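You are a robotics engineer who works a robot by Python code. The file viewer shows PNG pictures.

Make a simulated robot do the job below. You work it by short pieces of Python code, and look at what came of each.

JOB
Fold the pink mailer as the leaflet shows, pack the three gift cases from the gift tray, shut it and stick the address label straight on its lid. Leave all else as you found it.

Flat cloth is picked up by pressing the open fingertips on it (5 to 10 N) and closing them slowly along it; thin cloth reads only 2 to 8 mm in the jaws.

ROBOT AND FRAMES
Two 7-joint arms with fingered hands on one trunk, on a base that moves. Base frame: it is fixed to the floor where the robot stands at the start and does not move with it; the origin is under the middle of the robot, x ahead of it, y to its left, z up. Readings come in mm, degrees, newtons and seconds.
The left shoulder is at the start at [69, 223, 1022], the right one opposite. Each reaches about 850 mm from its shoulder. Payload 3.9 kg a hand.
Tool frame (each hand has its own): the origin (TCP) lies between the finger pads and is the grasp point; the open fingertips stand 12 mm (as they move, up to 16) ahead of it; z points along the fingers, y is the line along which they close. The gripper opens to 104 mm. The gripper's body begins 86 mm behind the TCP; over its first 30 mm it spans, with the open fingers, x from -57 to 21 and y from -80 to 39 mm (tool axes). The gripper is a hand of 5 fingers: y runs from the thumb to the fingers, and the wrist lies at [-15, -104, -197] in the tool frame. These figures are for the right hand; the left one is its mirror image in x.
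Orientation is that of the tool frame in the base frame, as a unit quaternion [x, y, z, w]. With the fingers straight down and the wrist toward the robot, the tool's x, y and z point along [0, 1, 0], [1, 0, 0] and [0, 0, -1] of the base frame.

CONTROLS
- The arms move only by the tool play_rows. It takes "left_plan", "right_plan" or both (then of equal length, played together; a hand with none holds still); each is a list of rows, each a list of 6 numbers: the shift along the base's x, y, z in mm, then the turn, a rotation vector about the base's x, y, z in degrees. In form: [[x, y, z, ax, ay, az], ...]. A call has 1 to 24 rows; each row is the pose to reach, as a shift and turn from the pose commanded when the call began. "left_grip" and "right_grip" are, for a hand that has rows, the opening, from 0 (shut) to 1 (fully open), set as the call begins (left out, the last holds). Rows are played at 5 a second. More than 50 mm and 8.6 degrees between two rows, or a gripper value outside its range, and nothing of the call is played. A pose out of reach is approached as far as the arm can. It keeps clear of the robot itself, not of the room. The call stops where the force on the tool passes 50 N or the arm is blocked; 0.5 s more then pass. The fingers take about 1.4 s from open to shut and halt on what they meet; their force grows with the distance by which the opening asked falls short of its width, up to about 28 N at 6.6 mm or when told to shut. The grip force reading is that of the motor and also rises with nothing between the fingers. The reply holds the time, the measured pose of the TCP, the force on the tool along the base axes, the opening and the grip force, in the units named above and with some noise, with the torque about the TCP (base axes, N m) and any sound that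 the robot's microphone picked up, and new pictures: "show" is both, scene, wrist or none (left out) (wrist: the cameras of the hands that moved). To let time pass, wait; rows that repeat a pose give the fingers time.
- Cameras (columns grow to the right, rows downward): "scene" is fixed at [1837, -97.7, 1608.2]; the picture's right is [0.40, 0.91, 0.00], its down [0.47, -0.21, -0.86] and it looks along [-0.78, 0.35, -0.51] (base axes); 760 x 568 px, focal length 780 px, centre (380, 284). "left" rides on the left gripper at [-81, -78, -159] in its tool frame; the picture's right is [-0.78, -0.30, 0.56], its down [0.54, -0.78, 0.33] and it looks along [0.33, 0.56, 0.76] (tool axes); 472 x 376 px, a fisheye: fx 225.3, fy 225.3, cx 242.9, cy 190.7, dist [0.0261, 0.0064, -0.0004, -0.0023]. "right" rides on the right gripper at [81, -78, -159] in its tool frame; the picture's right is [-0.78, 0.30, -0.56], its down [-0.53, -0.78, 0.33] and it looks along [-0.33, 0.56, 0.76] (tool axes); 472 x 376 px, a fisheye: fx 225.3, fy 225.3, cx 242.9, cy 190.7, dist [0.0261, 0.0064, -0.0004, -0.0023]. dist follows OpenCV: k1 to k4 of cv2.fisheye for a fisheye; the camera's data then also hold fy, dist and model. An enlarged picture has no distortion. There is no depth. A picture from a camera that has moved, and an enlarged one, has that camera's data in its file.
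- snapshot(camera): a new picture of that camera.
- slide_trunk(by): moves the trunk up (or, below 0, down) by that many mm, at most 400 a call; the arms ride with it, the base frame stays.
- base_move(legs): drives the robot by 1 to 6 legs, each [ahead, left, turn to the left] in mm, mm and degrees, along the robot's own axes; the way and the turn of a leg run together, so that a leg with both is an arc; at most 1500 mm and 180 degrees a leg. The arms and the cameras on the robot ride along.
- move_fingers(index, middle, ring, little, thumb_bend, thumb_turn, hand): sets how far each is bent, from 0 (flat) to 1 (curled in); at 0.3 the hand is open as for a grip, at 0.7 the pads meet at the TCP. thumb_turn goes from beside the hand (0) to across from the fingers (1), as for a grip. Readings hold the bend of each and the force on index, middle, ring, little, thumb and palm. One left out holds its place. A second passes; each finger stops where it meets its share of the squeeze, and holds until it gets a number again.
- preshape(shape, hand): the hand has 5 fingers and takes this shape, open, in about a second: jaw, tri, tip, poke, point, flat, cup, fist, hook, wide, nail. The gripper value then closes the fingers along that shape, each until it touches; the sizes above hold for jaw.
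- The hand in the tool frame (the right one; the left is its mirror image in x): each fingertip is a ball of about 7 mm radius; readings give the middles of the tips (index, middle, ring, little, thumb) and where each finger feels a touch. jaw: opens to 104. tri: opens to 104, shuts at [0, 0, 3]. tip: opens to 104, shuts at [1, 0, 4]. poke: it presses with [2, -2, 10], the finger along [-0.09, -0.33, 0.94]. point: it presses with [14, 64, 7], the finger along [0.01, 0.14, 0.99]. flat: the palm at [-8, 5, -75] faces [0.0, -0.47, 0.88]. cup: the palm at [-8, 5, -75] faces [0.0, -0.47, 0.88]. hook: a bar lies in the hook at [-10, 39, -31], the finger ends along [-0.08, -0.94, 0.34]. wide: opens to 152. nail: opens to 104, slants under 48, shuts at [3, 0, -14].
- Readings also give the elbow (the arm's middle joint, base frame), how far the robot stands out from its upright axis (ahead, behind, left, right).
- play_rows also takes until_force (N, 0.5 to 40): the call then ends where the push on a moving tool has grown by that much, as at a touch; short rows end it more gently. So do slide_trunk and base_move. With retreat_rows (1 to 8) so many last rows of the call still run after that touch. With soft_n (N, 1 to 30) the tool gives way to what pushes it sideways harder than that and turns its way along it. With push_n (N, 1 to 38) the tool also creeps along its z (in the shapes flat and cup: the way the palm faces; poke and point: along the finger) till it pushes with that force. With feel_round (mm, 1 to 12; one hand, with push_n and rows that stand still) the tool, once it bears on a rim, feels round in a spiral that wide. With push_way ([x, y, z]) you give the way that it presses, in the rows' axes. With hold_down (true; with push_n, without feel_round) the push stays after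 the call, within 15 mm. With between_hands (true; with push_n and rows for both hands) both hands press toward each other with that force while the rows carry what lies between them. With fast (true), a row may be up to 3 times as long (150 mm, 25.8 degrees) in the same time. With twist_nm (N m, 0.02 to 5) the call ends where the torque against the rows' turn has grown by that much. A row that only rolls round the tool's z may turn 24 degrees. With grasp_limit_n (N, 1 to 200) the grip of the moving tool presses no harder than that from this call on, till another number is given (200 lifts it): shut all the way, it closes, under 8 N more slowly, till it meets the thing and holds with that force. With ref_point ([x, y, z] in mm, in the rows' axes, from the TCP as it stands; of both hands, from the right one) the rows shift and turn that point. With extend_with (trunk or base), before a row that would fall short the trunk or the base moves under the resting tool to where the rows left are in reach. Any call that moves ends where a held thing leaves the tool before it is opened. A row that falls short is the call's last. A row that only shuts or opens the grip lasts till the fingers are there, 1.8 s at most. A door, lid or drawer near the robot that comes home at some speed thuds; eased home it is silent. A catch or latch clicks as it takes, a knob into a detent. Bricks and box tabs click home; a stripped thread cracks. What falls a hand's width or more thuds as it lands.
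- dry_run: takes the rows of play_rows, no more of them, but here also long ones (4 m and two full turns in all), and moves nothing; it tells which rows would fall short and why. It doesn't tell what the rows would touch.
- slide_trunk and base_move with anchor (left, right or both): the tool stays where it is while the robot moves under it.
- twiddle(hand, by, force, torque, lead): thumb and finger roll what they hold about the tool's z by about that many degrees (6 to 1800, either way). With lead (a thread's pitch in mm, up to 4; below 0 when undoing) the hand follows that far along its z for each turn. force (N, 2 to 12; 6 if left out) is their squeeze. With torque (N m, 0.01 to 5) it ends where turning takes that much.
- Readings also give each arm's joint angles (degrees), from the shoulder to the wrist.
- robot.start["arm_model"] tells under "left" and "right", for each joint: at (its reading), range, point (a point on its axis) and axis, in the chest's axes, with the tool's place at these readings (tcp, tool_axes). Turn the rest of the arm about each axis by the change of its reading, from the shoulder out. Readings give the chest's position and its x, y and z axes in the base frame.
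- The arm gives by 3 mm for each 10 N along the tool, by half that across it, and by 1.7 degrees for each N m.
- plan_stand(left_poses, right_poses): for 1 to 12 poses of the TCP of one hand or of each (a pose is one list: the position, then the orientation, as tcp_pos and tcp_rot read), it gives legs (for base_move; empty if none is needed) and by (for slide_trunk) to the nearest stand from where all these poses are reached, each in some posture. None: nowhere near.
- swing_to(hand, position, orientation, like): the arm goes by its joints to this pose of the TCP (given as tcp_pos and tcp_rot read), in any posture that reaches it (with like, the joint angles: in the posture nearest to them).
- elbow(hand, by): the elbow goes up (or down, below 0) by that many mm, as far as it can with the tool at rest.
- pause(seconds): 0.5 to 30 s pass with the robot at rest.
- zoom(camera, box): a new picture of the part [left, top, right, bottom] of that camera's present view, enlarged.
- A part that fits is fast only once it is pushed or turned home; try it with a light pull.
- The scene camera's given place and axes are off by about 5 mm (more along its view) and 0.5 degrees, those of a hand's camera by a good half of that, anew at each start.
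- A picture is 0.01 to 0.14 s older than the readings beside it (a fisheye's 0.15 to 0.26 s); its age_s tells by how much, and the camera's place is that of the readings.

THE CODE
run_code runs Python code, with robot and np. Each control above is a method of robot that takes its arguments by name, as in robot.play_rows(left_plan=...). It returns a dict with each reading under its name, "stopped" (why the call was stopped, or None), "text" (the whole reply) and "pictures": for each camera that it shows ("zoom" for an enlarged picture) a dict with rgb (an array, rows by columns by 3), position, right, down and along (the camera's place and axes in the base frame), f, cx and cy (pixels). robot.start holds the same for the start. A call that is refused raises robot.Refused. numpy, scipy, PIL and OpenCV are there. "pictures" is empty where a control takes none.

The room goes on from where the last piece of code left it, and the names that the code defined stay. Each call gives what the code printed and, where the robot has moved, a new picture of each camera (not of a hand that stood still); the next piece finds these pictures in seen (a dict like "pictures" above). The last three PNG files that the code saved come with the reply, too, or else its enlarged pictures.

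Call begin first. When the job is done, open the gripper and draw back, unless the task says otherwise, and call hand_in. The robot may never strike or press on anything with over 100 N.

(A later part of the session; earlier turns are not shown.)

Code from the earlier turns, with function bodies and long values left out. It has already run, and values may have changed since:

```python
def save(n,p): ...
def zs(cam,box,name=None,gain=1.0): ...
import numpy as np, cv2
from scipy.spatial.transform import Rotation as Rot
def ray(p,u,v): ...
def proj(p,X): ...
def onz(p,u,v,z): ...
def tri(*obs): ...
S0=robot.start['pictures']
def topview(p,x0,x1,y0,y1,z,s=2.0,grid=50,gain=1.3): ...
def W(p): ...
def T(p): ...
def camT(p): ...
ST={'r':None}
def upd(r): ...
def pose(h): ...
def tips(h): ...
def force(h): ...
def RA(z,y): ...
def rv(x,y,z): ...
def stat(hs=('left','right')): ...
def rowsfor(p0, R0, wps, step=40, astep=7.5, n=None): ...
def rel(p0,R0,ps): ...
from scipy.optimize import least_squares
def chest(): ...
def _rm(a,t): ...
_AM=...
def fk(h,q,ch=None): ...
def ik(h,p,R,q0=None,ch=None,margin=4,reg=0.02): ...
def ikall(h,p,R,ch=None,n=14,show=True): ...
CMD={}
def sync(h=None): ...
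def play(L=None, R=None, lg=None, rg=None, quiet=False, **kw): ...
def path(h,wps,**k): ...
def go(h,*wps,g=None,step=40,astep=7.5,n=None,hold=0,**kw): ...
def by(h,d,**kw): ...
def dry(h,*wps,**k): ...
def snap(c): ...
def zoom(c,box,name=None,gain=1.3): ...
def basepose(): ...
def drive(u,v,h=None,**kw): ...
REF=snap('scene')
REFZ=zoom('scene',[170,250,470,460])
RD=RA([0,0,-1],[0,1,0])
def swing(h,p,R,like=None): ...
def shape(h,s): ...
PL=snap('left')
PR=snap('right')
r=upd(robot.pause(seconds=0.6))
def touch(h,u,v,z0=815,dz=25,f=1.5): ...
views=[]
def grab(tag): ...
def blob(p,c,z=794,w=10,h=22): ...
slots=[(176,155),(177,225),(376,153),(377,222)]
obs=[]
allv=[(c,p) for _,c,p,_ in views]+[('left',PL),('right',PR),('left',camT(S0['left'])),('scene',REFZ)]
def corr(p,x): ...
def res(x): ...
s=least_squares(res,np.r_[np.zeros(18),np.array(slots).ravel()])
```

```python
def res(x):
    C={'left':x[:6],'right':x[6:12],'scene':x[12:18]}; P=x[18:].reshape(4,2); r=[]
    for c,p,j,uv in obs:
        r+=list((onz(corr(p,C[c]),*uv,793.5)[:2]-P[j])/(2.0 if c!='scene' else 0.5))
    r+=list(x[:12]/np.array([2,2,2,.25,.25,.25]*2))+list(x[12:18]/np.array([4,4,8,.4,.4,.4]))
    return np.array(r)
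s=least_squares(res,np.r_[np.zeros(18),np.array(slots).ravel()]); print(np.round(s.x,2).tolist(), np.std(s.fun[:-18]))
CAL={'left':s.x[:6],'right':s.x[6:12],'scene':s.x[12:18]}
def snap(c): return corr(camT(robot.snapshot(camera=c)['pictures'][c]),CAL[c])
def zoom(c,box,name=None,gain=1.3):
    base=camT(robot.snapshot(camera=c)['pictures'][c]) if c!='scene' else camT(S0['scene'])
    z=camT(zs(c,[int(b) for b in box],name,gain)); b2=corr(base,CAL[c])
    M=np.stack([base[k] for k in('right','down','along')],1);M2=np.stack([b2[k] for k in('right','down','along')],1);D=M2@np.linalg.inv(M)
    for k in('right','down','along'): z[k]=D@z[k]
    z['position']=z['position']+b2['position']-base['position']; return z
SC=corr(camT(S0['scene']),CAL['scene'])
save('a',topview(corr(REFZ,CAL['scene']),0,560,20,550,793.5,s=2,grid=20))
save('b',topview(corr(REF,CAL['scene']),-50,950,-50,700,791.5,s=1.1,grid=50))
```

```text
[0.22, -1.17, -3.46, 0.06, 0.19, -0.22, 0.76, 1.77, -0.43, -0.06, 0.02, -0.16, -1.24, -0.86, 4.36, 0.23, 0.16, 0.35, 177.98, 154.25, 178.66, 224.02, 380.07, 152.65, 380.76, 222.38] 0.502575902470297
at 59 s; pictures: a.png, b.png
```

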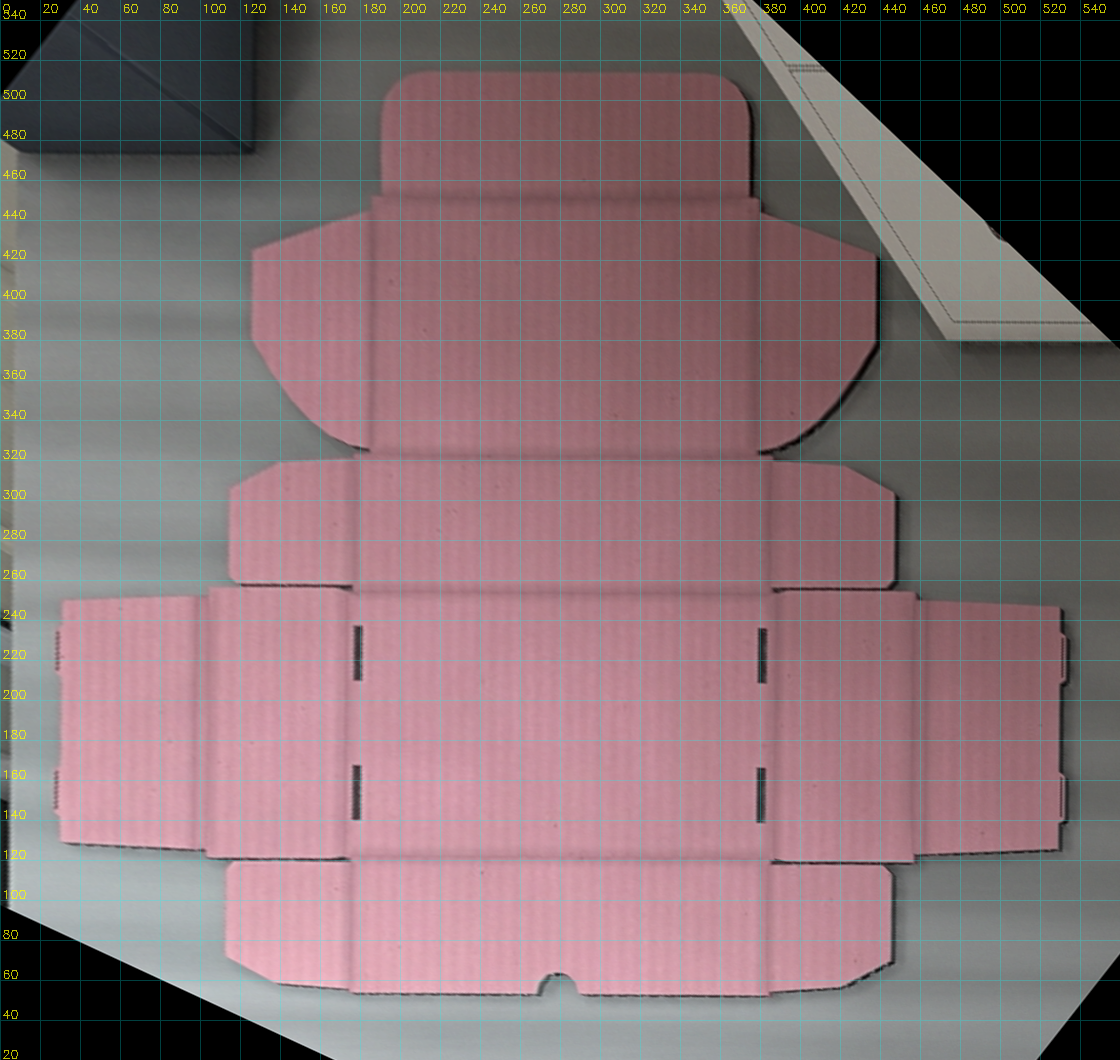

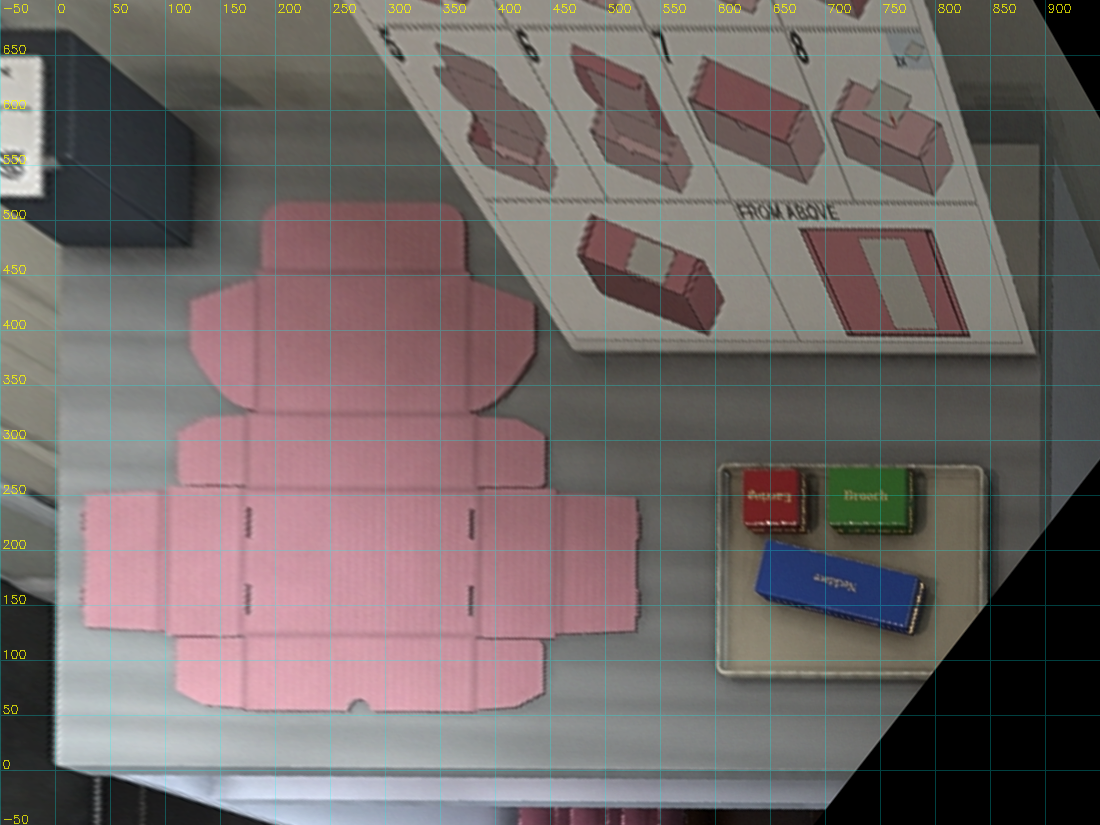

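```python
go('right',([430,150,930],RD),quiet=True)
FT=[]
for b in [0,0.1,0.2,0.3,0.4,0.5,0.6,0.7,0.8,0.9,1.0]:
    r=upd(robot.move_fingers(hand='right',index=b,middle=b,ring=b,little=b,thumb_bend=0.1,thumb_turn=0.2))
    FT.append((b,r['right_bend'],r['right_fingertips'])); print(b,r['right_bend'],r['right_fingertips'][:4])
r=upd(robot.move_fingers(hand='right',index=0.1,middle=0.1,ring=0.1,little=0.1))
for tt in[0,0.5,0.97]:
  for b in [0,0.3,0.5,0.7,1.0]:
    r=upd(robot.move_fingers(hand='right',thumb_bend=b,thumb_turn=tt)); print(tt,b,r['right_bend'][4:],r['right_fingertips'][4])
r=shape('right','nail'); print(r['right_bend'],r['right_fingertips'],r['right_opening'])
for g in[0.45,0.3,0.1]:
    r=go('right',CMD['right'][0],g=g,hold=3,quiet=True); print(g,r['right_bend'],r['right_fingertips'],r['right_opening'])
r=go('right',CMD['right'][0],g=0.4,hold=3,quiet=True)
c=proj(SC,pose('right')[0])[0]; zoom('scene',[c[0]-65,c[1]-65,c[0]+65,c[1]+32],'a',1.5)
```

```text
0 [0.11, 0.05, 0.0, 0.15, 0.23, 0.67] [[11.5, 85.3, -13.2], [-10.2, 99.7, -13.6], [-33.2, 99.3, -25.7], [-50.3, 65.4, -26.7]]
0.1 [0.11, 0.1, 0.09, 0.09, 0.17, 0.25] [[10.3, 84.6, -13.2], [-9.9, 92.1, -7.0], [-31.0, 87.2, -14.5], [-50.2, 70.8, -29.9]]
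0.2 [0.2, 0.2, 0.2, 0.19, 0.08, 0.19] [[8.3, 73.8, -4.2], [-11.5, 76.1, 0.9], [-29.1, 73.2, -5.1], [-46.6, 65.0, -25.5]]
0.3 [0.3, 0.3, 0.3, 0.29, 0.08, 0.19] [[6.4, 58.0, 2.5], [-11.5, 58.8, 4.1], [-28.2, 59.1, 0.3], [-43.4, 56.7, -18.4]]
0.4 [0.3, 0.4, 0.4, 0.39, 0.08, 0.19] [[5.5, 57.1, 2.4], [-10.5, 46.3, 4.0], [-27.2, 46.7, 0.0], [-42.8, 48.1, -14.8]]
0.5 [0.35, 0.5, 0.5, 0.41, 0.08, 0.19] [[7.0, 48.6, 7.6], [-11.0, 33.1, 4.1], [-26.7, 34.0, 0.2], [-45.7, 45.5, -14.5]]
0.6 [0.6, 0.6, 0.6, 0.55, 0.08, 0.19] [[5.5, 19.8, 3.2], [-11.5, 20.3, 4.3], [-26.4, 20.0, 0.1], [-43.0, 27.4, -11.2]]
0.7 [0.69, 0.7, 0.7, 0.7, 0.08, 0.19] [[5.5, 7.0, 4.0], [-11.5, 6.7, 3.3], [-27.2, 7.5, -0.1], [-42.0, 10.1, -12.5]]
0.8 [0.77, 0.8, 0.79, 0.77, 0.07, 0.19] [[4.6, -8.3, -6.6], [-9.8, -10.4, -16.0], [-24.6, -10.9, -19.0], [-39.5, -4.6, -23.8]]
0.9 [0.86, 0.9, 0.9, 0.88, 0.07, 0.19] [[3.7, -17.6, -29.5], [-9.2, -13.8, -37.8], [-24.4, -17.4, -44.7], [-34.2, -14.3, -43.7]]
1.0 [0.96, 1.0, 1.0, 0.98, 0.07, 0.19] [[5.2, -12.4, -49.6], [-10.1, -7.6, -57.4], [-24.8, -10.6, -62.7], [-34.7, -12.8, -63.4]]
0 0 [0.0, 0.07] [106.8, -45.7, -89.9]
0 0.3 [0.29, 0.01] [108.2, -27.9, -80.0]
0 0.5 [0.39, 0.12] [102.2, -7.8, -71.6]
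0 0.7 [0.33, 0.07] [96.2, 12.8, -66.8]
0 1.0 [1.0, 0.25] [47.8, 42.8, -50.6]
0.5 0 [0.03, 0.44] [73.0, -71.5, -31.0]
0.5 0.3 [0.3, 0.49] [71.6, -55.3, -20.7]
0.5 0.5 [0.21, 0.59] [69.4, -44.0, -16.9]
0.5 0.7 [0.76, 0.45] [61.3, -9.5, -10.4]
0.5 1.0 [1.0, 0.28] [33.0, 38.0, -41.3]
0.97 0 [0.04, 0.43] [73.5, -70.8, -30.3]
0.97 0.3 [0.3, 0.97] [7.4, -61.7, 0.8]
0.97 0.5 [0.33, 1.0] [3.8, -47.8, 3.7]
0.97 0.7 [0.78, 1.0] [1.7, -20.0, 6.1]
0.97 1.0 [1.0, 0.64] [14.1, 29.9, -22.4]
[0.3, 0.9, 0.93, 0.93, 0.34, 0.96] [[-0.1, 57.8, 2.0], [-9.3, -3.2, -42.1], [-24.8, -7.2, -50.9], [-37.4, -9.5, -55.6], [3.3, -52.8, 4.1]] 98.7
0.45 [0.61, 0.93, 0.95, 0.96, 0.39, 1.0] [[1.3, 29.9, -14.6], [-9.7, -3.6, -46.7], [-25.0, -6.9, -55.5], [-37.1, -8.2, -62.3], [0.8, -30.9, -15.1]] 46.1
0.3 [0.7, 0.93, 0.95, 0.96, 0.5, 1.0] [[2.0, 23.2, -14.6], [-9.7, -3.6, -46.7], [-25.0, -6.9, -55.5], [-36.1, -8.7, -62.9], [1.9, -23.3, -15.0]] 31.2
0.1 [0.74, 0.93, 0.95, 0.96, 0.5, 1.0] [[2.5, 11.9, -13.6], [-9.7, -3.6, -46.7], [-25.0, -6.9, -55.5], [-36.1, -8.7, -62.9], [2.7, -13.2, -14.5]] 10.5
at 102 s; pictures: scene, right, a.png
```

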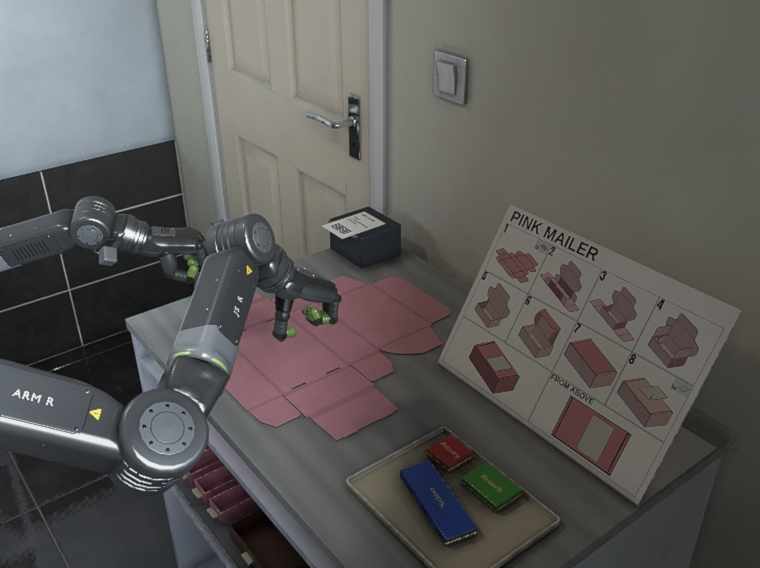

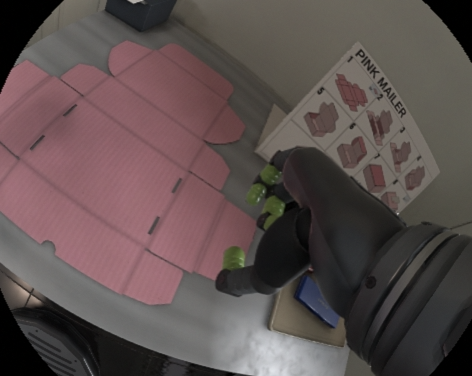

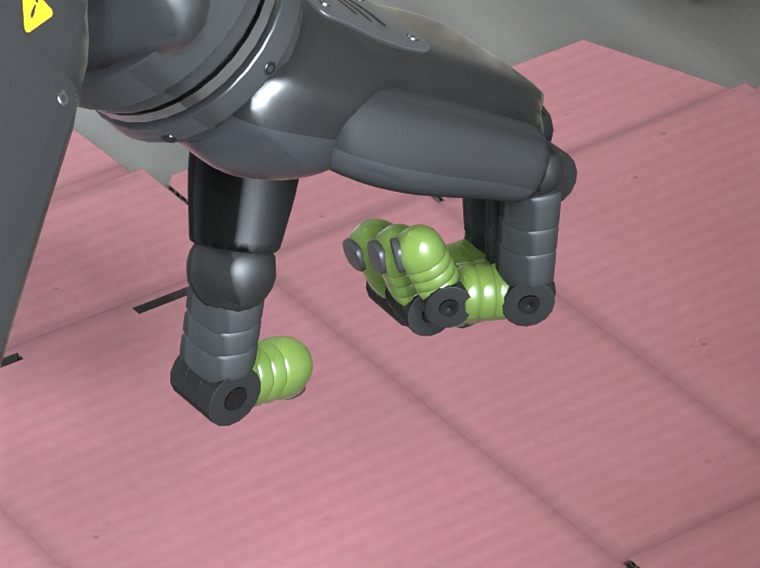

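```python
def look(c,X,half,name=None,gain=1.3):
    p=SC if c=='scene' else snap(c); X=np.array(X,float)
    uv=proj(p,X)[0]; k=p['f']*half/np.linalg.norm(X-p['position'])
    a=1.0 if c!='scene' else 0.747
    Wd,Hd=(760,568) if c=='scene' else (472,376)
    box=[max(0,uv[0]-k),max(0,uv[1]-k*a),min(Wd,uv[0]+k),min(Hd,uv[1]+k*a)]
    return zoom(c,box,name,gain)
def camlook(h,campos,target,roll=0):
    # tool pose that puts the camera of hand h at campos looking at target; picture's up ~ z, rolled
    s=1 if h=='right' else -1
    cp=np.array([81*s,-78,-159.]); al=np.array([-.33*s,.56,.76]); dn=np.array([-.535*s,-.78,.33])
    Rc=RA(al,dn); a=np.array(target,float)-campos
    Rw=Rot.from_rotvec(np.radians(roll)*a/np.linalg.norm(a))*RA(a,[0,0,-1])
    R=Rw*Rc.inv(); return np.array(campos)-R.apply(cp),R
go('right',([400,200,900],RD),quiet=True)
go('left',([170,330,900],rv(0,0,-35)*rv(35,0,0)*RD))
z=look('left',[400,200,930],75,'a',1.6); print(z['position'])
z=look('right',pose('right')[0]+[0,0,15],60,'b',1.6)
```

```text
L p [172.  325.8 903. ] z [0.33, 0.46, -0.82] y [0.47, 0.68, 0.57] F [-0.   0.8 -1.2] open 0.0 ff [0.1, 0.0, 0.1, 0.1, 0.0, 0.0] q [69, 3, -29, 15, 98, -31, -78]
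   left hand out of reach, approached as far as the arm can: row 6 (row 6: the arm is stretched; short by 5.0 mm and 0.0 degrees) | left joints allow a turn about the tool's z of: [0.0, 0.0]
[149.4 149.5 992.3]
at 106 s; pictures: scene, right, left, a.png, b.png
```

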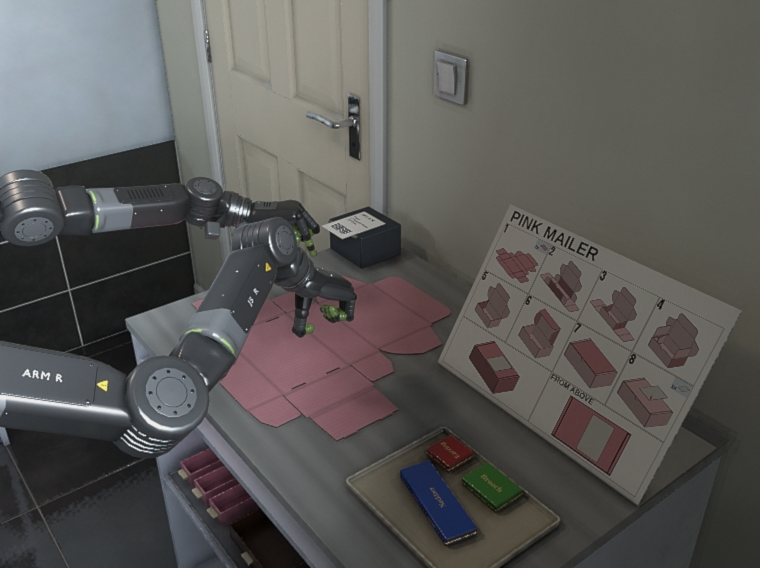

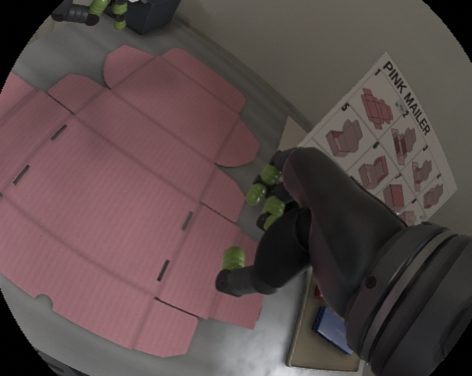

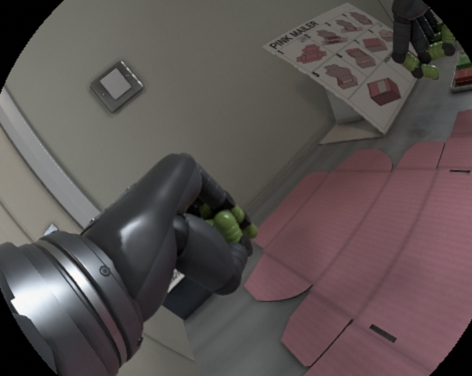

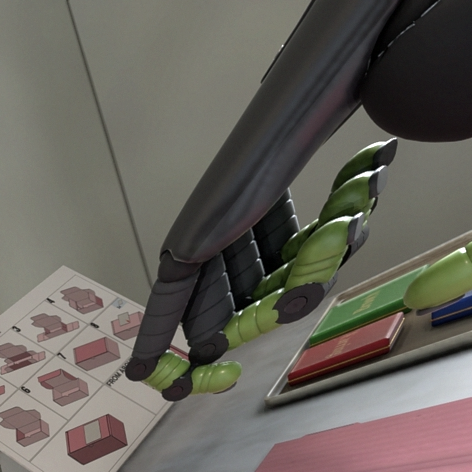

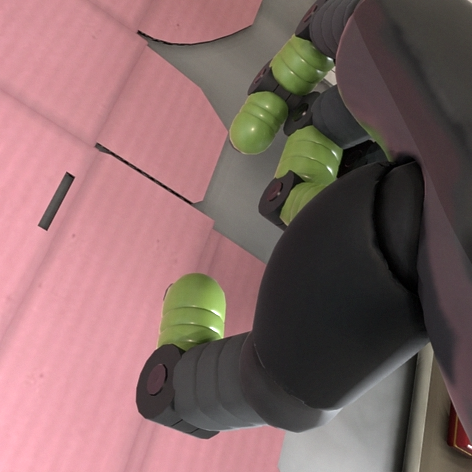

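```python
go('left',([120,100,930],RD),quiet=True)
go('right',([440,100,930],RD),quiet=True)
drive(275,-405)
def fingers(h,**k): 
    r=upd(robot.move_fingers(hand=h,**k)); return r
def ftl(h): return np.array(ST['r'][h+'_fingertips'],float)
def at(P,R,loc): return (np.array(P,float)-R.apply(np.array(loc,float)),R)
shape('right','poke'); fingers('right',index=0.68,middle=0.68); fingers('right',index=0.68,middle=0.68)
print(ST['r']['right_bend'],ftl('right'))
shape('left','nail'); go('left',CMD['left'][0],g=0.4,hold=4,quiet=True); print(ftl('left'))
fingers('left',index=0.95); print(ST['r']['left_bend'],ftl('left'))
RH=rv(0,0,55)*RD
loc=ftl('right')[:2].mean(0)
go('right',at([335,185,815],RH,loc)); print(tips('right'))
go('left',at([215,30,830],RD,ftl('left')[4])); print(tips('left'))
```

```text
base [ 276.8 -403.5   90.3] None [617.0, 365.0, 449.0, 475.0]
[0.55, 0.72, 0.95, 0.95, 1.0, 1.0] [[  6.   19.5   7.8]
 [-11.5   5.9  -0.4]
 [-25.3  -7.1 -55.5]
 [-36.7  -7.7 -60.7]
 [  6.1  -1.4 -40.4]]
[[ -0.8  28.8 -13.4]
 [  9.3  -3.6 -46.5]
 [ 24.5  -6.9 -54.8]
 [ 35.7  -8.2 -61.2]
 [ -0.9 -28.4 -14.7]]
[0.87, 0.93, 0.95, 0.96, 0.42, 1.0] [[ -5.6  -5.  -35.2]
 [  9.3  -3.6 -46.5]
 [ 24.5  -6.9 -54.8]
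 [ 35.7  -8.2 -61.2]
 [ -0.9 -28.4 -14.7]]
R p [346.4 173.2 822.2] z [0.0, 0.0, -1.0] y [-0.82, 0.57, 0.0] F [ 0.4  0.7 -0.1] open 38.1 ff [0.0, 0.0, 0.1, 0.1, 0.0, 0.0] q [54, 22, -54, 70, 65, -60, -23]
   right joints allow a turn about the tool's z of: [150.0, -50.0]
[[326.6 179.8 814.1]
 [344.5 187.8 818. ]
 [366.7 189.9 877.7]
 [373.7 198.9 882.9]
 [344.  167.4 862.6]]
L p [215.7  58.1 811.4] z [-0.0, 0.0, -1.0] y [-0.0, 1.0, 0.0] F [ 0.1  0.6 -0.4] open 23.3 ff [0.1, 0.1, 0.1, 0.1, 0.0, 0.0] q [39, 22, -59, 106, 12, -87, 60]
   left joints allow a turn about the tool's z of: [220.0, -50.0]
[[220.3  47.1 861.5]
 [206.5  54.4 857.9]
 [191.3  51.1 866.2]
 [180.1  49.8 872.7]
 [216.7  29.7 826.1]]
at 125 s; pictures: scene, right, left
```

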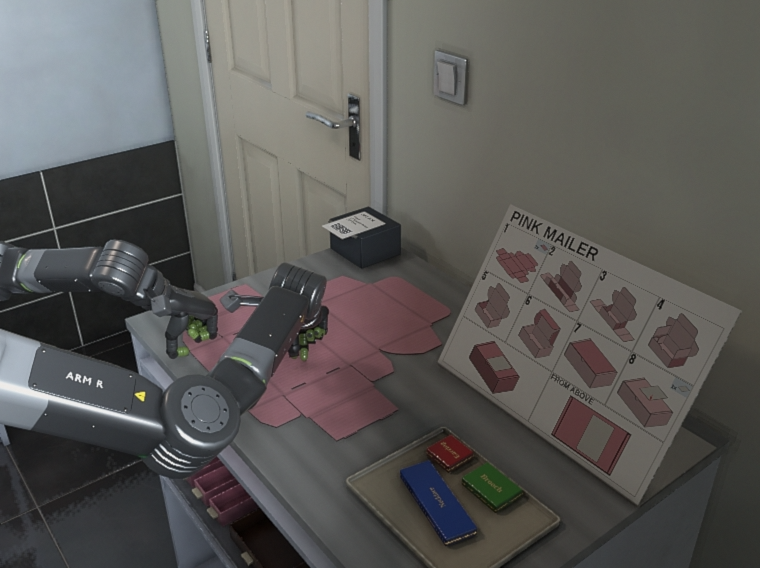

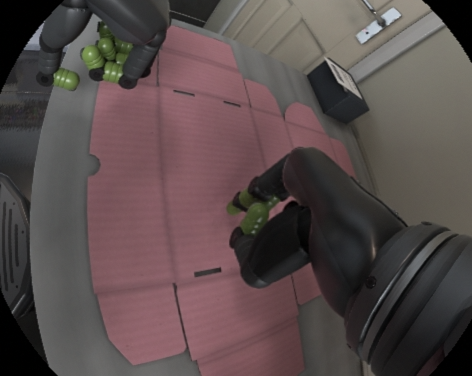

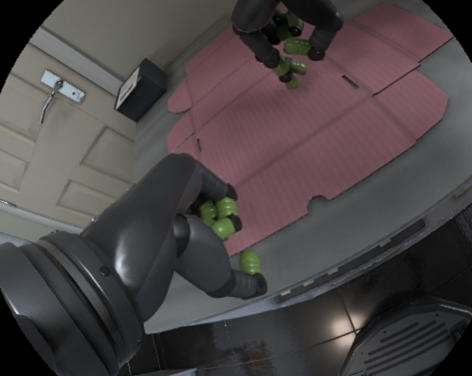

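```python
by('right',[0,0,10],quiet=True); shape('right','poke'); upd(robot.pause(seconds=0.8)); print(ftl('right'))
def hold(h,u,v,R,F=10,loc=None):
    loc=ftl(h)[0] if loc is None else loc
    go(h,at([u,v,808],R,loc),quiet=True)
    r=go(h,at([u,v,801.5],R,loc),step=3,quiet=True)
    r=go(h,CMD[h][0],hold=3,push_n=F,hold_down=True,push_way=[0,0,-1]); print(tips(h)[0]); return r
hold('right',320,170,RH)
go('left',at([225,36,808],RD,ftl('left')[4]),quiet=True)
r=by('left',[0,0,-14],step=1.5,until_force=1.5); print(tips('left')[4])
look('right',[225,45,800],45,'a')
```

```text
[[  2.8   0.4   3.4]
 [ -8.9  -4.3 -47.2]
 [-25.3  -7.1 -55.5]
 [-37.4  -8.2 -61.7]
 [  5.8  -2.8 -40.9]]
R p [322.7 172.8 803.1] z [-0.01, 0.01, -1.0] y [-0.82, 0.57, 0.01] F [-0.1 -0.2  9.7] open 0.2 ff [9.7, 0.1, 0.1, 0.1, 0.1, 0.1] q [54, 18, -55, 67, 62, -57, -22]
   right joints allow a turn about the tool's z of: [140.0, -50.0]
[323.4 168.3 800.9]
STOPPED: stopped in row 8 (left hand): the force on the tool changed by as much as was asked; the commanded pose now lies on the row's line, as far along as the tool got
L p [222.7  66.6 782.8] z [-0.0, 0.0, -1.0] y [0.0, 1.0, 0.0] F [-0.4 -0.3  0.4] open 23.3 ff [0.0, 0.0, 0.0, 0.0, 0.0, 0.0] q [38, 20, -60, 100, 9, -82, 60]
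   left joints allow a turn about the tool's z of: [210.0, -60.0] | stopped in row 8 (left hand): the force on the tool changed by as much as was asked; the commanded pose now lies on the row's line, as far along as the tool got
[223.6  38.1 797.5]
at 134 s; pictures: scene, right, left, a.png
```

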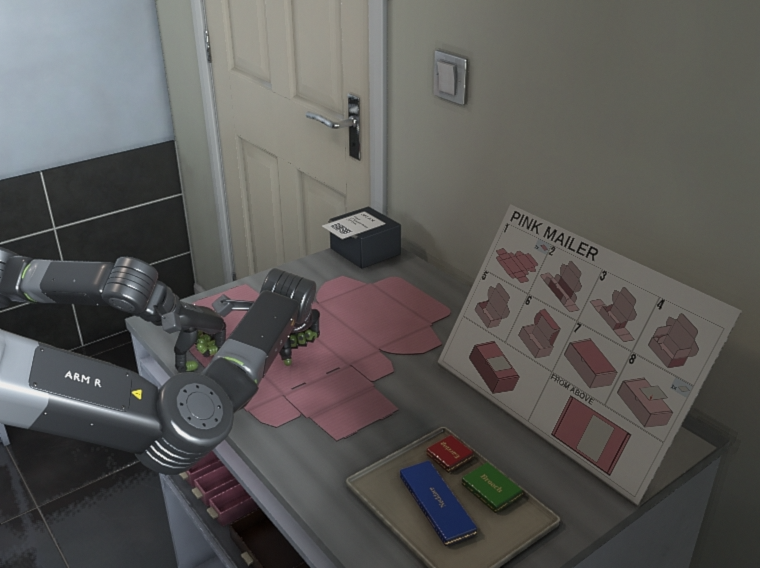

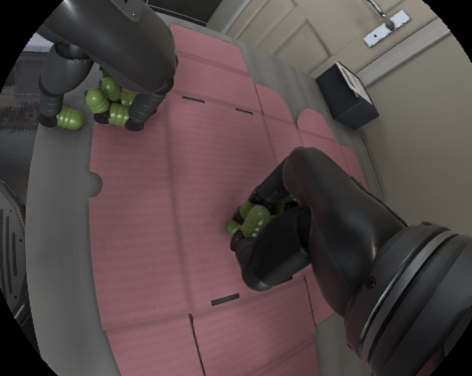

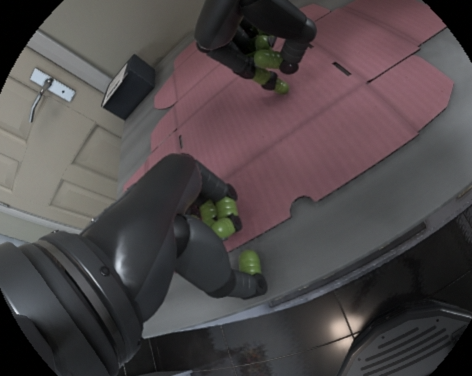

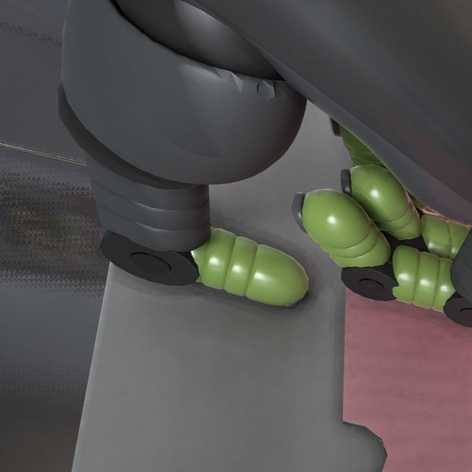

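```python
r=go('left',CMD['left'][0],hold=1,push_n=2.5,push_way=[0,0,-1]); print(tips('left')[4])
for i in range(3):
    r=by('left',[0,7,0],step=2,push_n=2.5,push_way=[0,0,-1]); print(tips('left')[4],force('right'))
look('right',[225,55,800],45,'a')
```

```text
L p [223.   66.1 782.4] z [-0.0, 0.0, -1.0] y [0.0, 1.0, 0.0] F [0.2 0.1 3. ] open 23.2 ff [0.0, 0.0, 0.0, 0.0, 2.4, 0.1] q [38, 20, -60, 100, 9, -82, 60]
   left joints allow a turn about the tool's z of: [210.0, -60.0]
[223.9  37.7 797.1]
L p [222.   72.5 781.8] z [-0.0, -0.0, -1.0] y [0.0, 1.0, -0.0] F [-0.3 -0.9  2.5] open 23.7 ff [0.0, 0.0, 0.0, 0.0, 2.1, 0.0] q [38, 20, -60, 99, 10, -82, 60]
   left joints allow a turn about the tool's z of: [200.0, -70.0]
[222.9  44.1 796.5] [-0.1  0.6  8.7]
L p [222.8  77.2 782.4] z [-0.0, -0.0, -1.0] y [-0.0, 1.0, -0.0] F [-0.  -4.3  4.3] open 24.1 ff [0.0, 0.0, 0.1, 0.0, 6.8, 0.0] q [39, 20, -60, 98, 10, -81, 59]
   left joints allow a turn about the tool's z of: [170.0, -70.0]
[223.5  47.8 798.2] [-1.4  3.1  6.6]
L p [222.8  84.1 784. ] z [-0.0, -0.0, -1.0] y [-0.0, 1.0, -0.0] F [-1.7 -4.5  2.3] open 24.5 ff [0.0, 0.0, 0.0, 0.0, 5.8, 0.0] q [40, 19, -59, 96, 11, -80, 58]
   left joints allow a turn about the tool's z of: [160.0, -70.0]
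[224.1  54.6 797.7] [ 0.6  1.1 10.2]
at 139 s; pictures: scene, right, left, a.png
```

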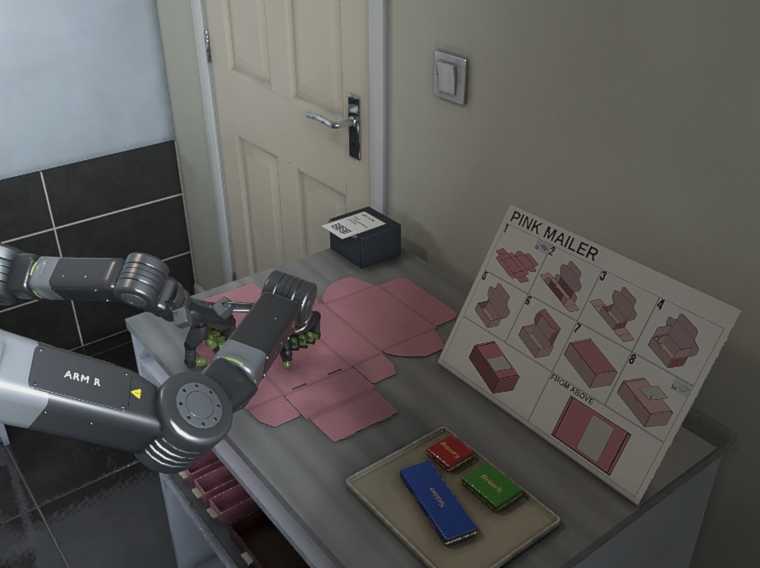

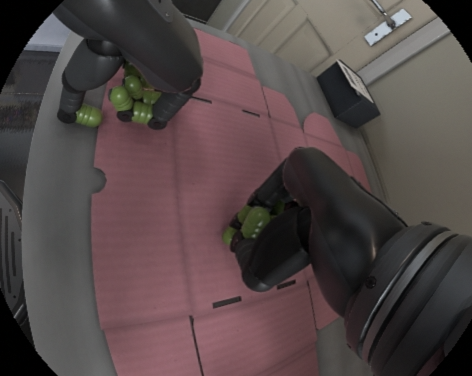

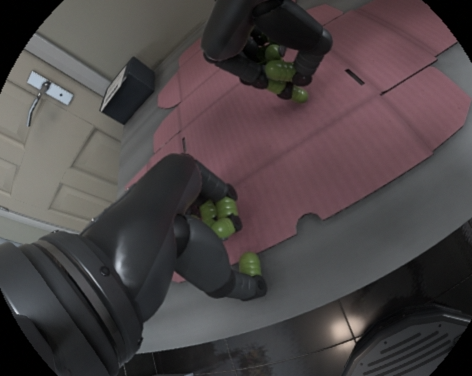

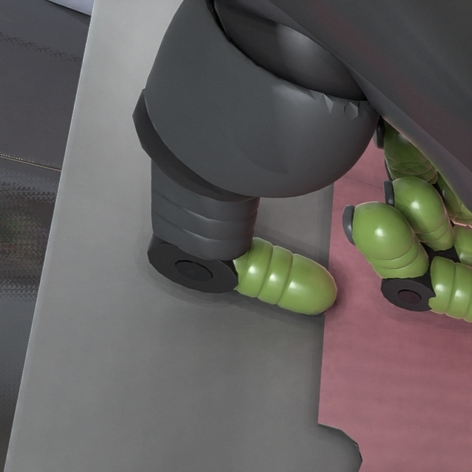

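```python
p0=CMD['left'][0].copy()
for dz,dv in[(3,2),(6,2.5),(10,3.5)]:
    r=go('left',p0+[0,dv,dz],step=1.5); print(tips('left')[4],force('right'))
look('right',[225,60,800],45,'a')
```

```text
L p [222.   86.3 784.4] z [-0.01, -0.0, -1.0] y [-0.0, 1.0, -0.0] F [-2.1 -3.9  0.2] open 24.7 ff [0.0, 0.0, 0.1, 0.1, 3.7, 0.0] q [40, 19, -59, 96, 11, -80, 58]
   left joints allow a turn about the tool's z of: [160.0, -70.0]
[223.4  56.7 798.1] [ 2.3 -0.8 10.3]
L p [222.2  86.8 787.7] z [-0.01, -0.0, -1.0] y [-0.0, 1.0, -0.0] F [-1.3 -1.8 -0.9] open 24.6 ff [0.1, 0.0, 0.0, 0.0, 2.4, 0.0] q [40, 19, -59, 96, 11, -81, 58]
   left joints allow a turn about the tool's z of: [160.0, -70.0]
[223.5  57.3 801.4] [ 2.9 -0.1 10.5]
L p [223.7  89.6 792.7] z [-0.0, -0.0, -1.0] y [0.0, 1.0, -0.0] F [-0.3 -0.4 -0.3] open 23.4 ff [0.0, 0.0, 0.1, 0.0, 0.1, 0.0] q [40, 19, -59, 96, 11, -81, 58]
   left joints allow a turn about the tool's z of: [160.0, -70.0]
[224.6  60.8 807.9] [ 1.9  0.7 10.2]
at 142 s; pictures: scene, left, a.png
```

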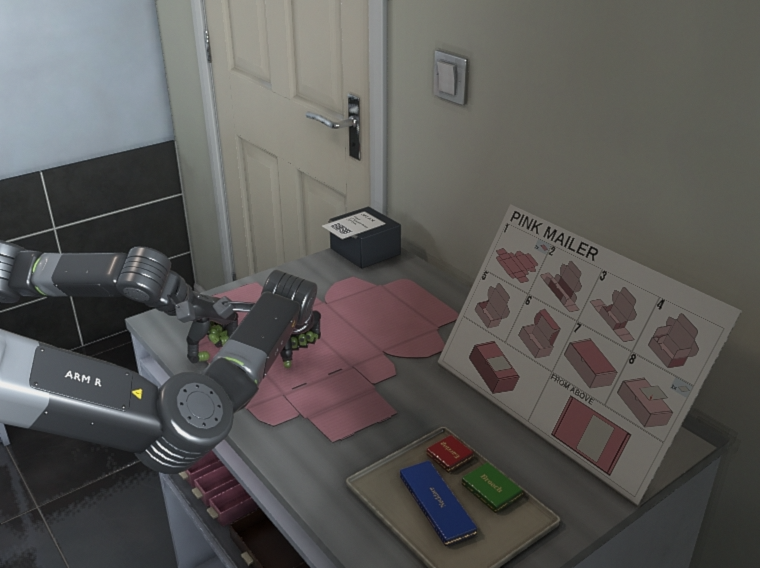

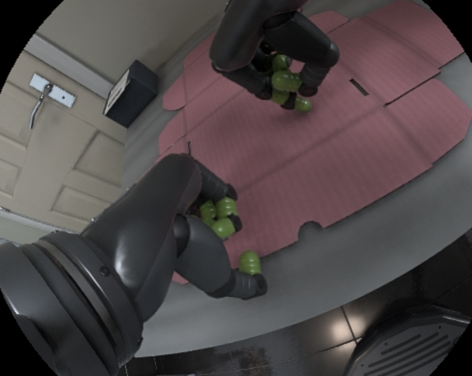

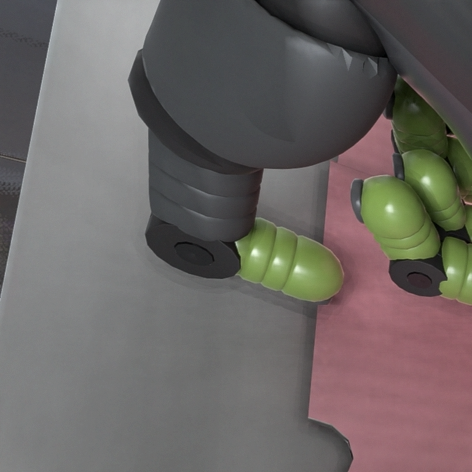

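```python
go('left',CMD['left'][0]+[0,-25,15],[110,60,880],quiet=True)
look('right',[260,70,795],110,'a')
save('b',topview(snap('left'),0,560,-20,550,793.5,s=1.6,grid=20))
save('c',topview(snap('right'),0,560,-20,550,793.5,s=1.6,grid=20))
```

```text
at 143 s; pictures: scene, left, a.png, b.png, c.png
```

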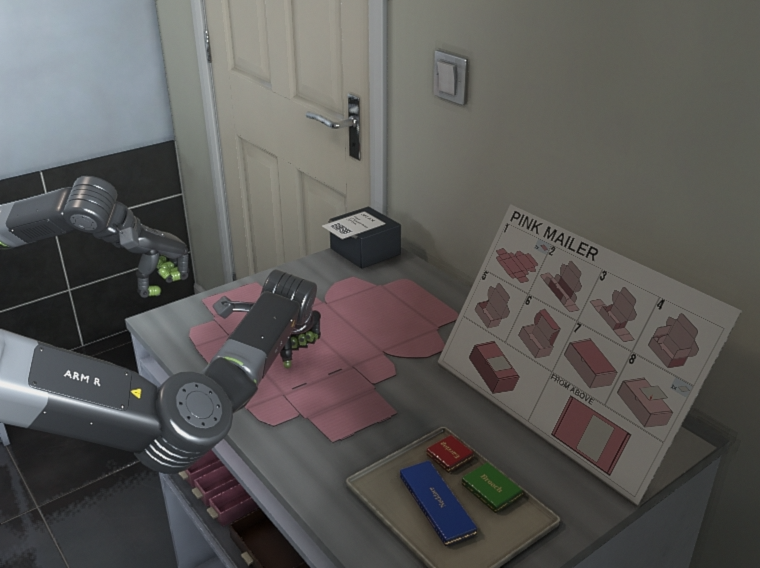

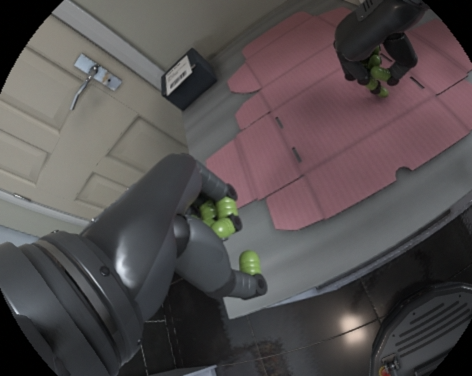

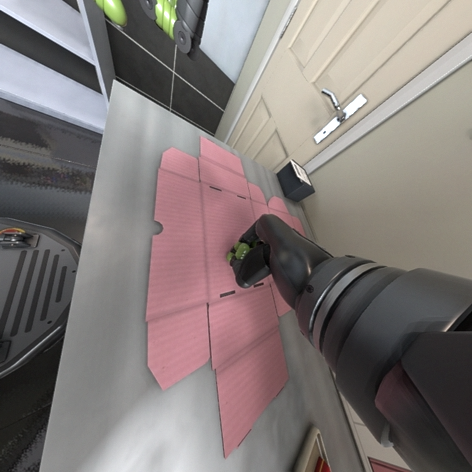

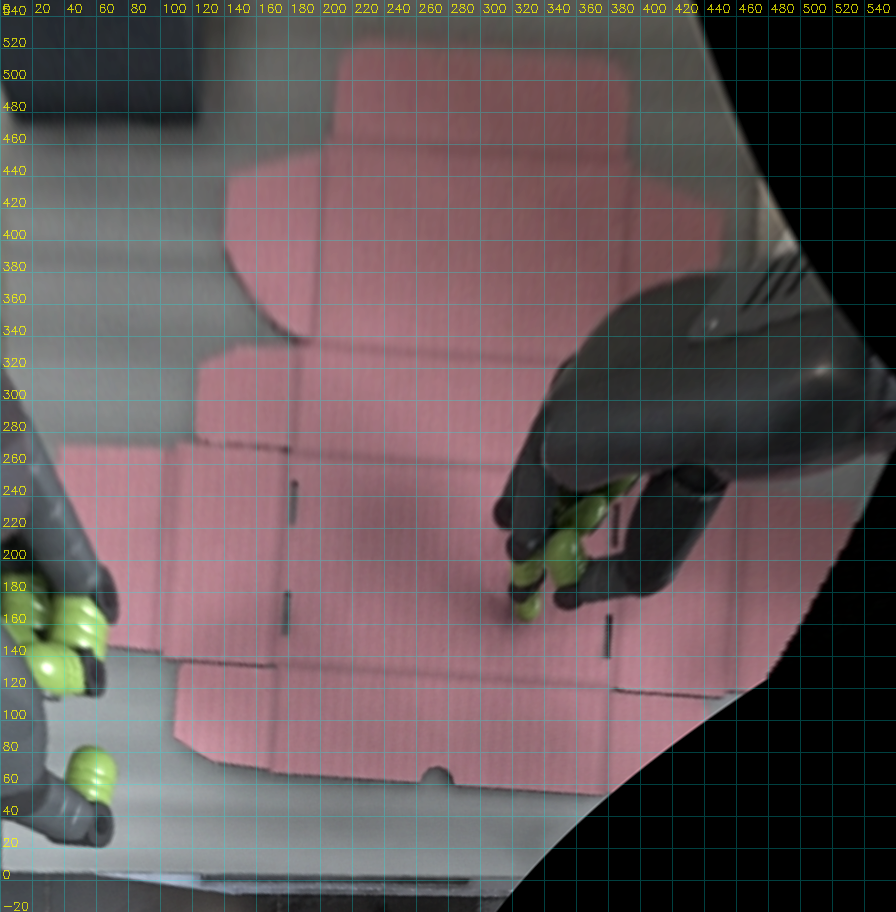

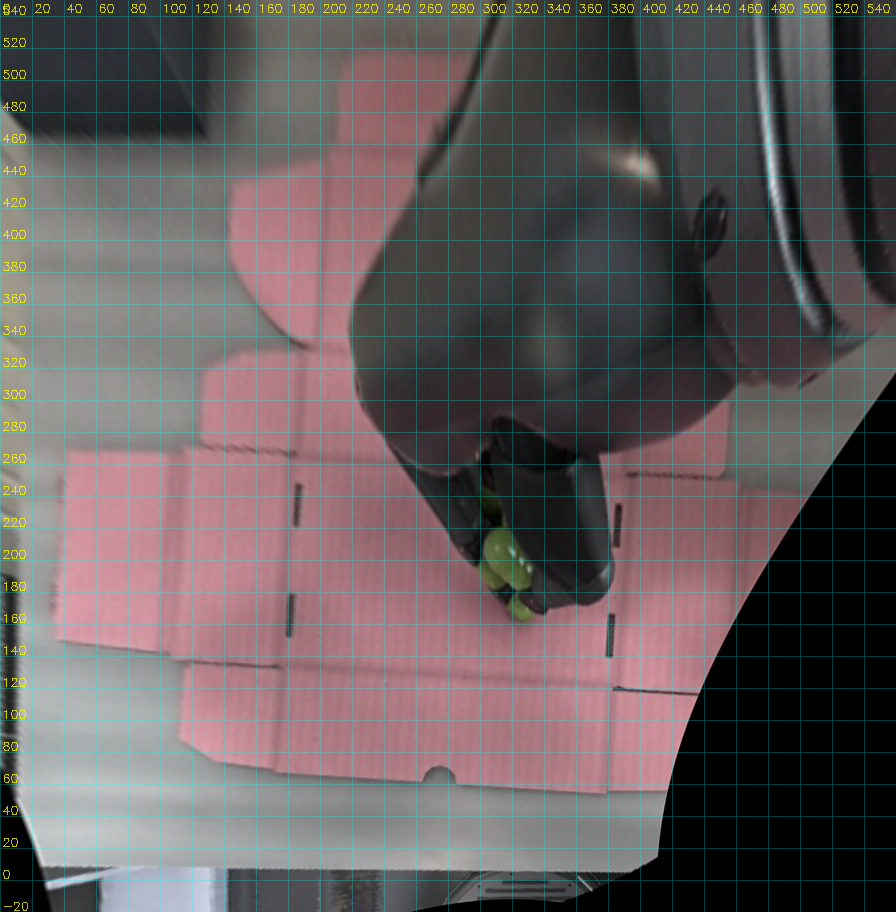

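```python
LH=rv(0,0,-55)*RD
shape('left','poke'); upd(robot.pause(seconds=0.8)); print(ftl('left')[0])
go('left',at([198,176,830],LH,ftl('left')[0]))
hold('left',198,176,LH,F=4)
def slide(dc,ang,c,F=4,step=12):
    # move both pressing fingers as a rigid pair: turn ang about c, shift dc
    c=np.array([c[0],c[1],0.]); dc=np.array([dc[0],dc[1],0.])
    n=int(max(np.ceil(np.linalg.norm(dc)/step),np.ceil(abs(ang)/3),1)); P={}
    for h in('left','right'):
        p,R=CMD[h]; t=p+R.apply(ftl(h)[0]); P[h]=[]
        for i in range(1,n+1):
            t2=c+rv(0,0,ang*i/n).apply(t-c)+dc*i/n; P[h].append((p+t2-t,R))
    return play(L=P['left'],R=P['right'],push_n=F,push_way=[0,0,-1])
slide([-2,-102],3.8,[281,193])
print(tips('left')[0],tips('right')[0])
save('b',np.hstack([topview(snap(c),100,460,-80,300,793.5,s=1.5,grid=20) for c in('left','right')]))
```

```text
[-1.9  0.4  2.4]
L p [195.7 177.8 832.8] z [0.0, -0.0, -1.0] y [0.82, 0.58, -0.0] F [0.2 0.1 0.1] open 0.0 ff [0.0, 0.0, 0.1, 0.0, 0.0, 0.1] q [56, 22, -54, 69, 66, -60, -24]
   left joints allow a turn about the tool's z of: [50.0, -140.0]
L p [195.  179.8 804.5] z [0.0, -0.0, -1.0] y [0.82, 0.57, 0.0] F [-0.8  0.2  4.5] open 0.0 ff [4.1, 0.0, 0.0, 0.0, 0.0, 0.0] q [54, 20, -54, 65, 66, -58, -27]
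   left joints allow a turn about the tool's z of: [40.0, -140.0]
[196.5 178.5 802.1]
L p [194.9  72.1 801.6] z [0.0, -0.0, -1.0] y [0.82, 0.57, 0.0] F [-0.2  0.5  0.8] open 0.0 ff [1.0, 0.1, 0.0, 0.1, 0.0, 0.0] q [43, 32, -55, 95, 56, -60, -9]
R p [322.1  73.5 801.3] z [-0.0, 0.0, -1.0] y [-0.82, 0.57, 0.0] F [0.3 0.9 5.5] open 0.2 ff [5.0, 0.0, 0.0, 0.0, 0.0, 0.0] q [43, 29, -56, 94, 52, -60, -6]
   left joints allow a turn about the tool's z of: [160.0, -120.0] | right joints allow a turn about the tool's z of: [120.0, -160.0]
[192.5  67.3 801.9] [325.5  67.2 801.5]
at 154 s; pictures: scene, right, left, b.png
```

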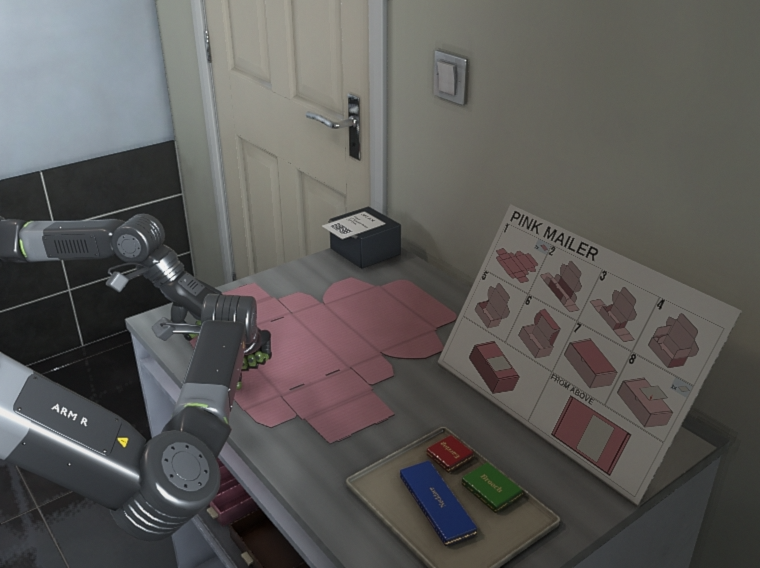

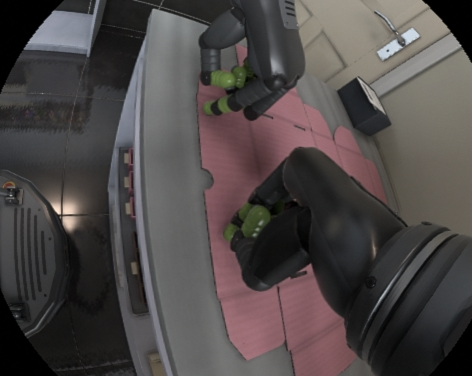

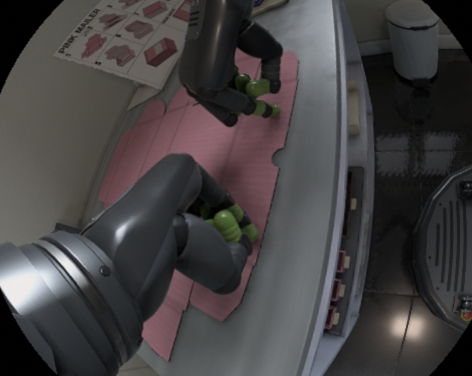

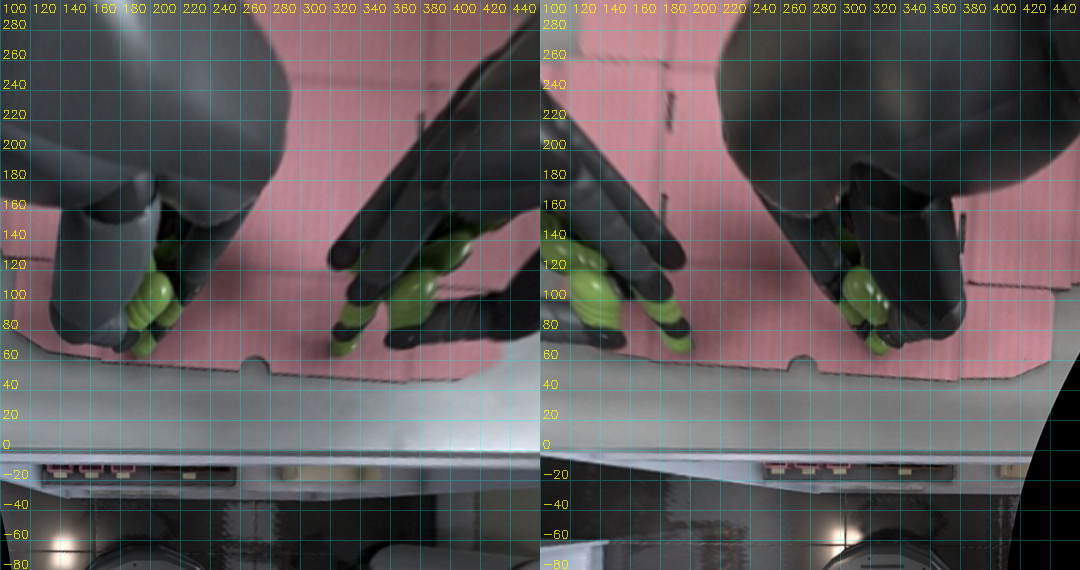

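```python
play(L=path('left',[CMD['left'][0]+[0,0,30],[150,100,900]]),R=path('right',[CMD['right'][0]+[0,0,30],([420,120,900],RD)]),quiet=True)
def best_camlook(h,campos,target,rolls=range(-180,180,20)):
    out=[]
    for ro in rolls:
        p,R=camlook(h,np.array(campos,float),target,ro); q,e,a=ik(h,p,R)
        m=_AM[h]; mg=np.min(np.minimum(q-m['rg'][:,0],m['rg'][:,1]-q))
        if e<1 and a<1: out.append((ro,np.degrees((R*CMD[h][1].inv()).magnitude()),mg,p,R,q))
    return out
for o in best_camlook('left',[150,90,960],[420,110,950]): print(o[0],round(o[1]),round(o[2]),o[3],o[5])
```

```text
-180 158 44 [341.8 106.6 989.6] [ 73.6  34.4 -96.9 100.1   1.2   1.5 -77.1]
-160 174 44 [342.7  93.9 988.2] [ 58.8  34.4 -83.9  99.9 -12.9   1.6 -92.9]
-140 170 34 [343.3  82.5 982.6] [ 19.3  10.5 -28.8  95.8  86.4 -39.5 111. ]
-120 153 38 [343.6  73.6 973.3] [ 23.1  15.5 -37.3  88.5 114.8 -32.7  69.1]
-100 137 30 [343.5  68.5 961.6] [ 21.4   7.1 -27.1  78.5 117.1 -47.5  40. ]
-80 122 25 [343.1  67.6 948.9] [ 25.1   2.  -21.2  66.5 118.7 -60.7  14.5]
-60 107 22 [342.4  71.2 936.6] [ 32.   -1.2 -17.4  52.8 118.4 -72.8  -8.9]
-40 94 20 [341.5  78.7 926.4] [ 41.2  -3.5 -14.8  37.4 115.9 -83.3 -31.9]
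-20 83 15 [340.4  89.3 919.3] [ 53.4  -5.7 -12.6  17.3 110.9 -92.3 -57.3]
40 71 19 [337.9 125.8 923.3] [  61.8   -4.   -20.8   21.   102.5  -93.6 -104.3]
60 76 23 [337.6 134.6 932.6] [  56.9    0.2  -25.7   39.6  101.4  -88.4 -111.2]
80 85 27 [337.6 139.7 944.3] [  53.5    4.4  -29.6   54.7   98.9  -82.5 -119.9]
100 97 32 [338.  140.6 957. ] [  50.5    8.9  -33.4   68.2   95.6  -75.2 -129.3]
120 111 32 [338.8 137.  969.2] [  51.9   18.2  -46.5   80.    99.4  -59.9 -140.3]
140 126 31 [339.7 129.5 979.5] [  93.5   27.8 -115.8   89.7   10.2   19.1  -32.3]
160 142 38 [340.7 118.9 986.6] [  86.3   31.7 -108.5   96.6    9.6    8.1  -56.7]
at 156 s; pictures: scene, right, left
```

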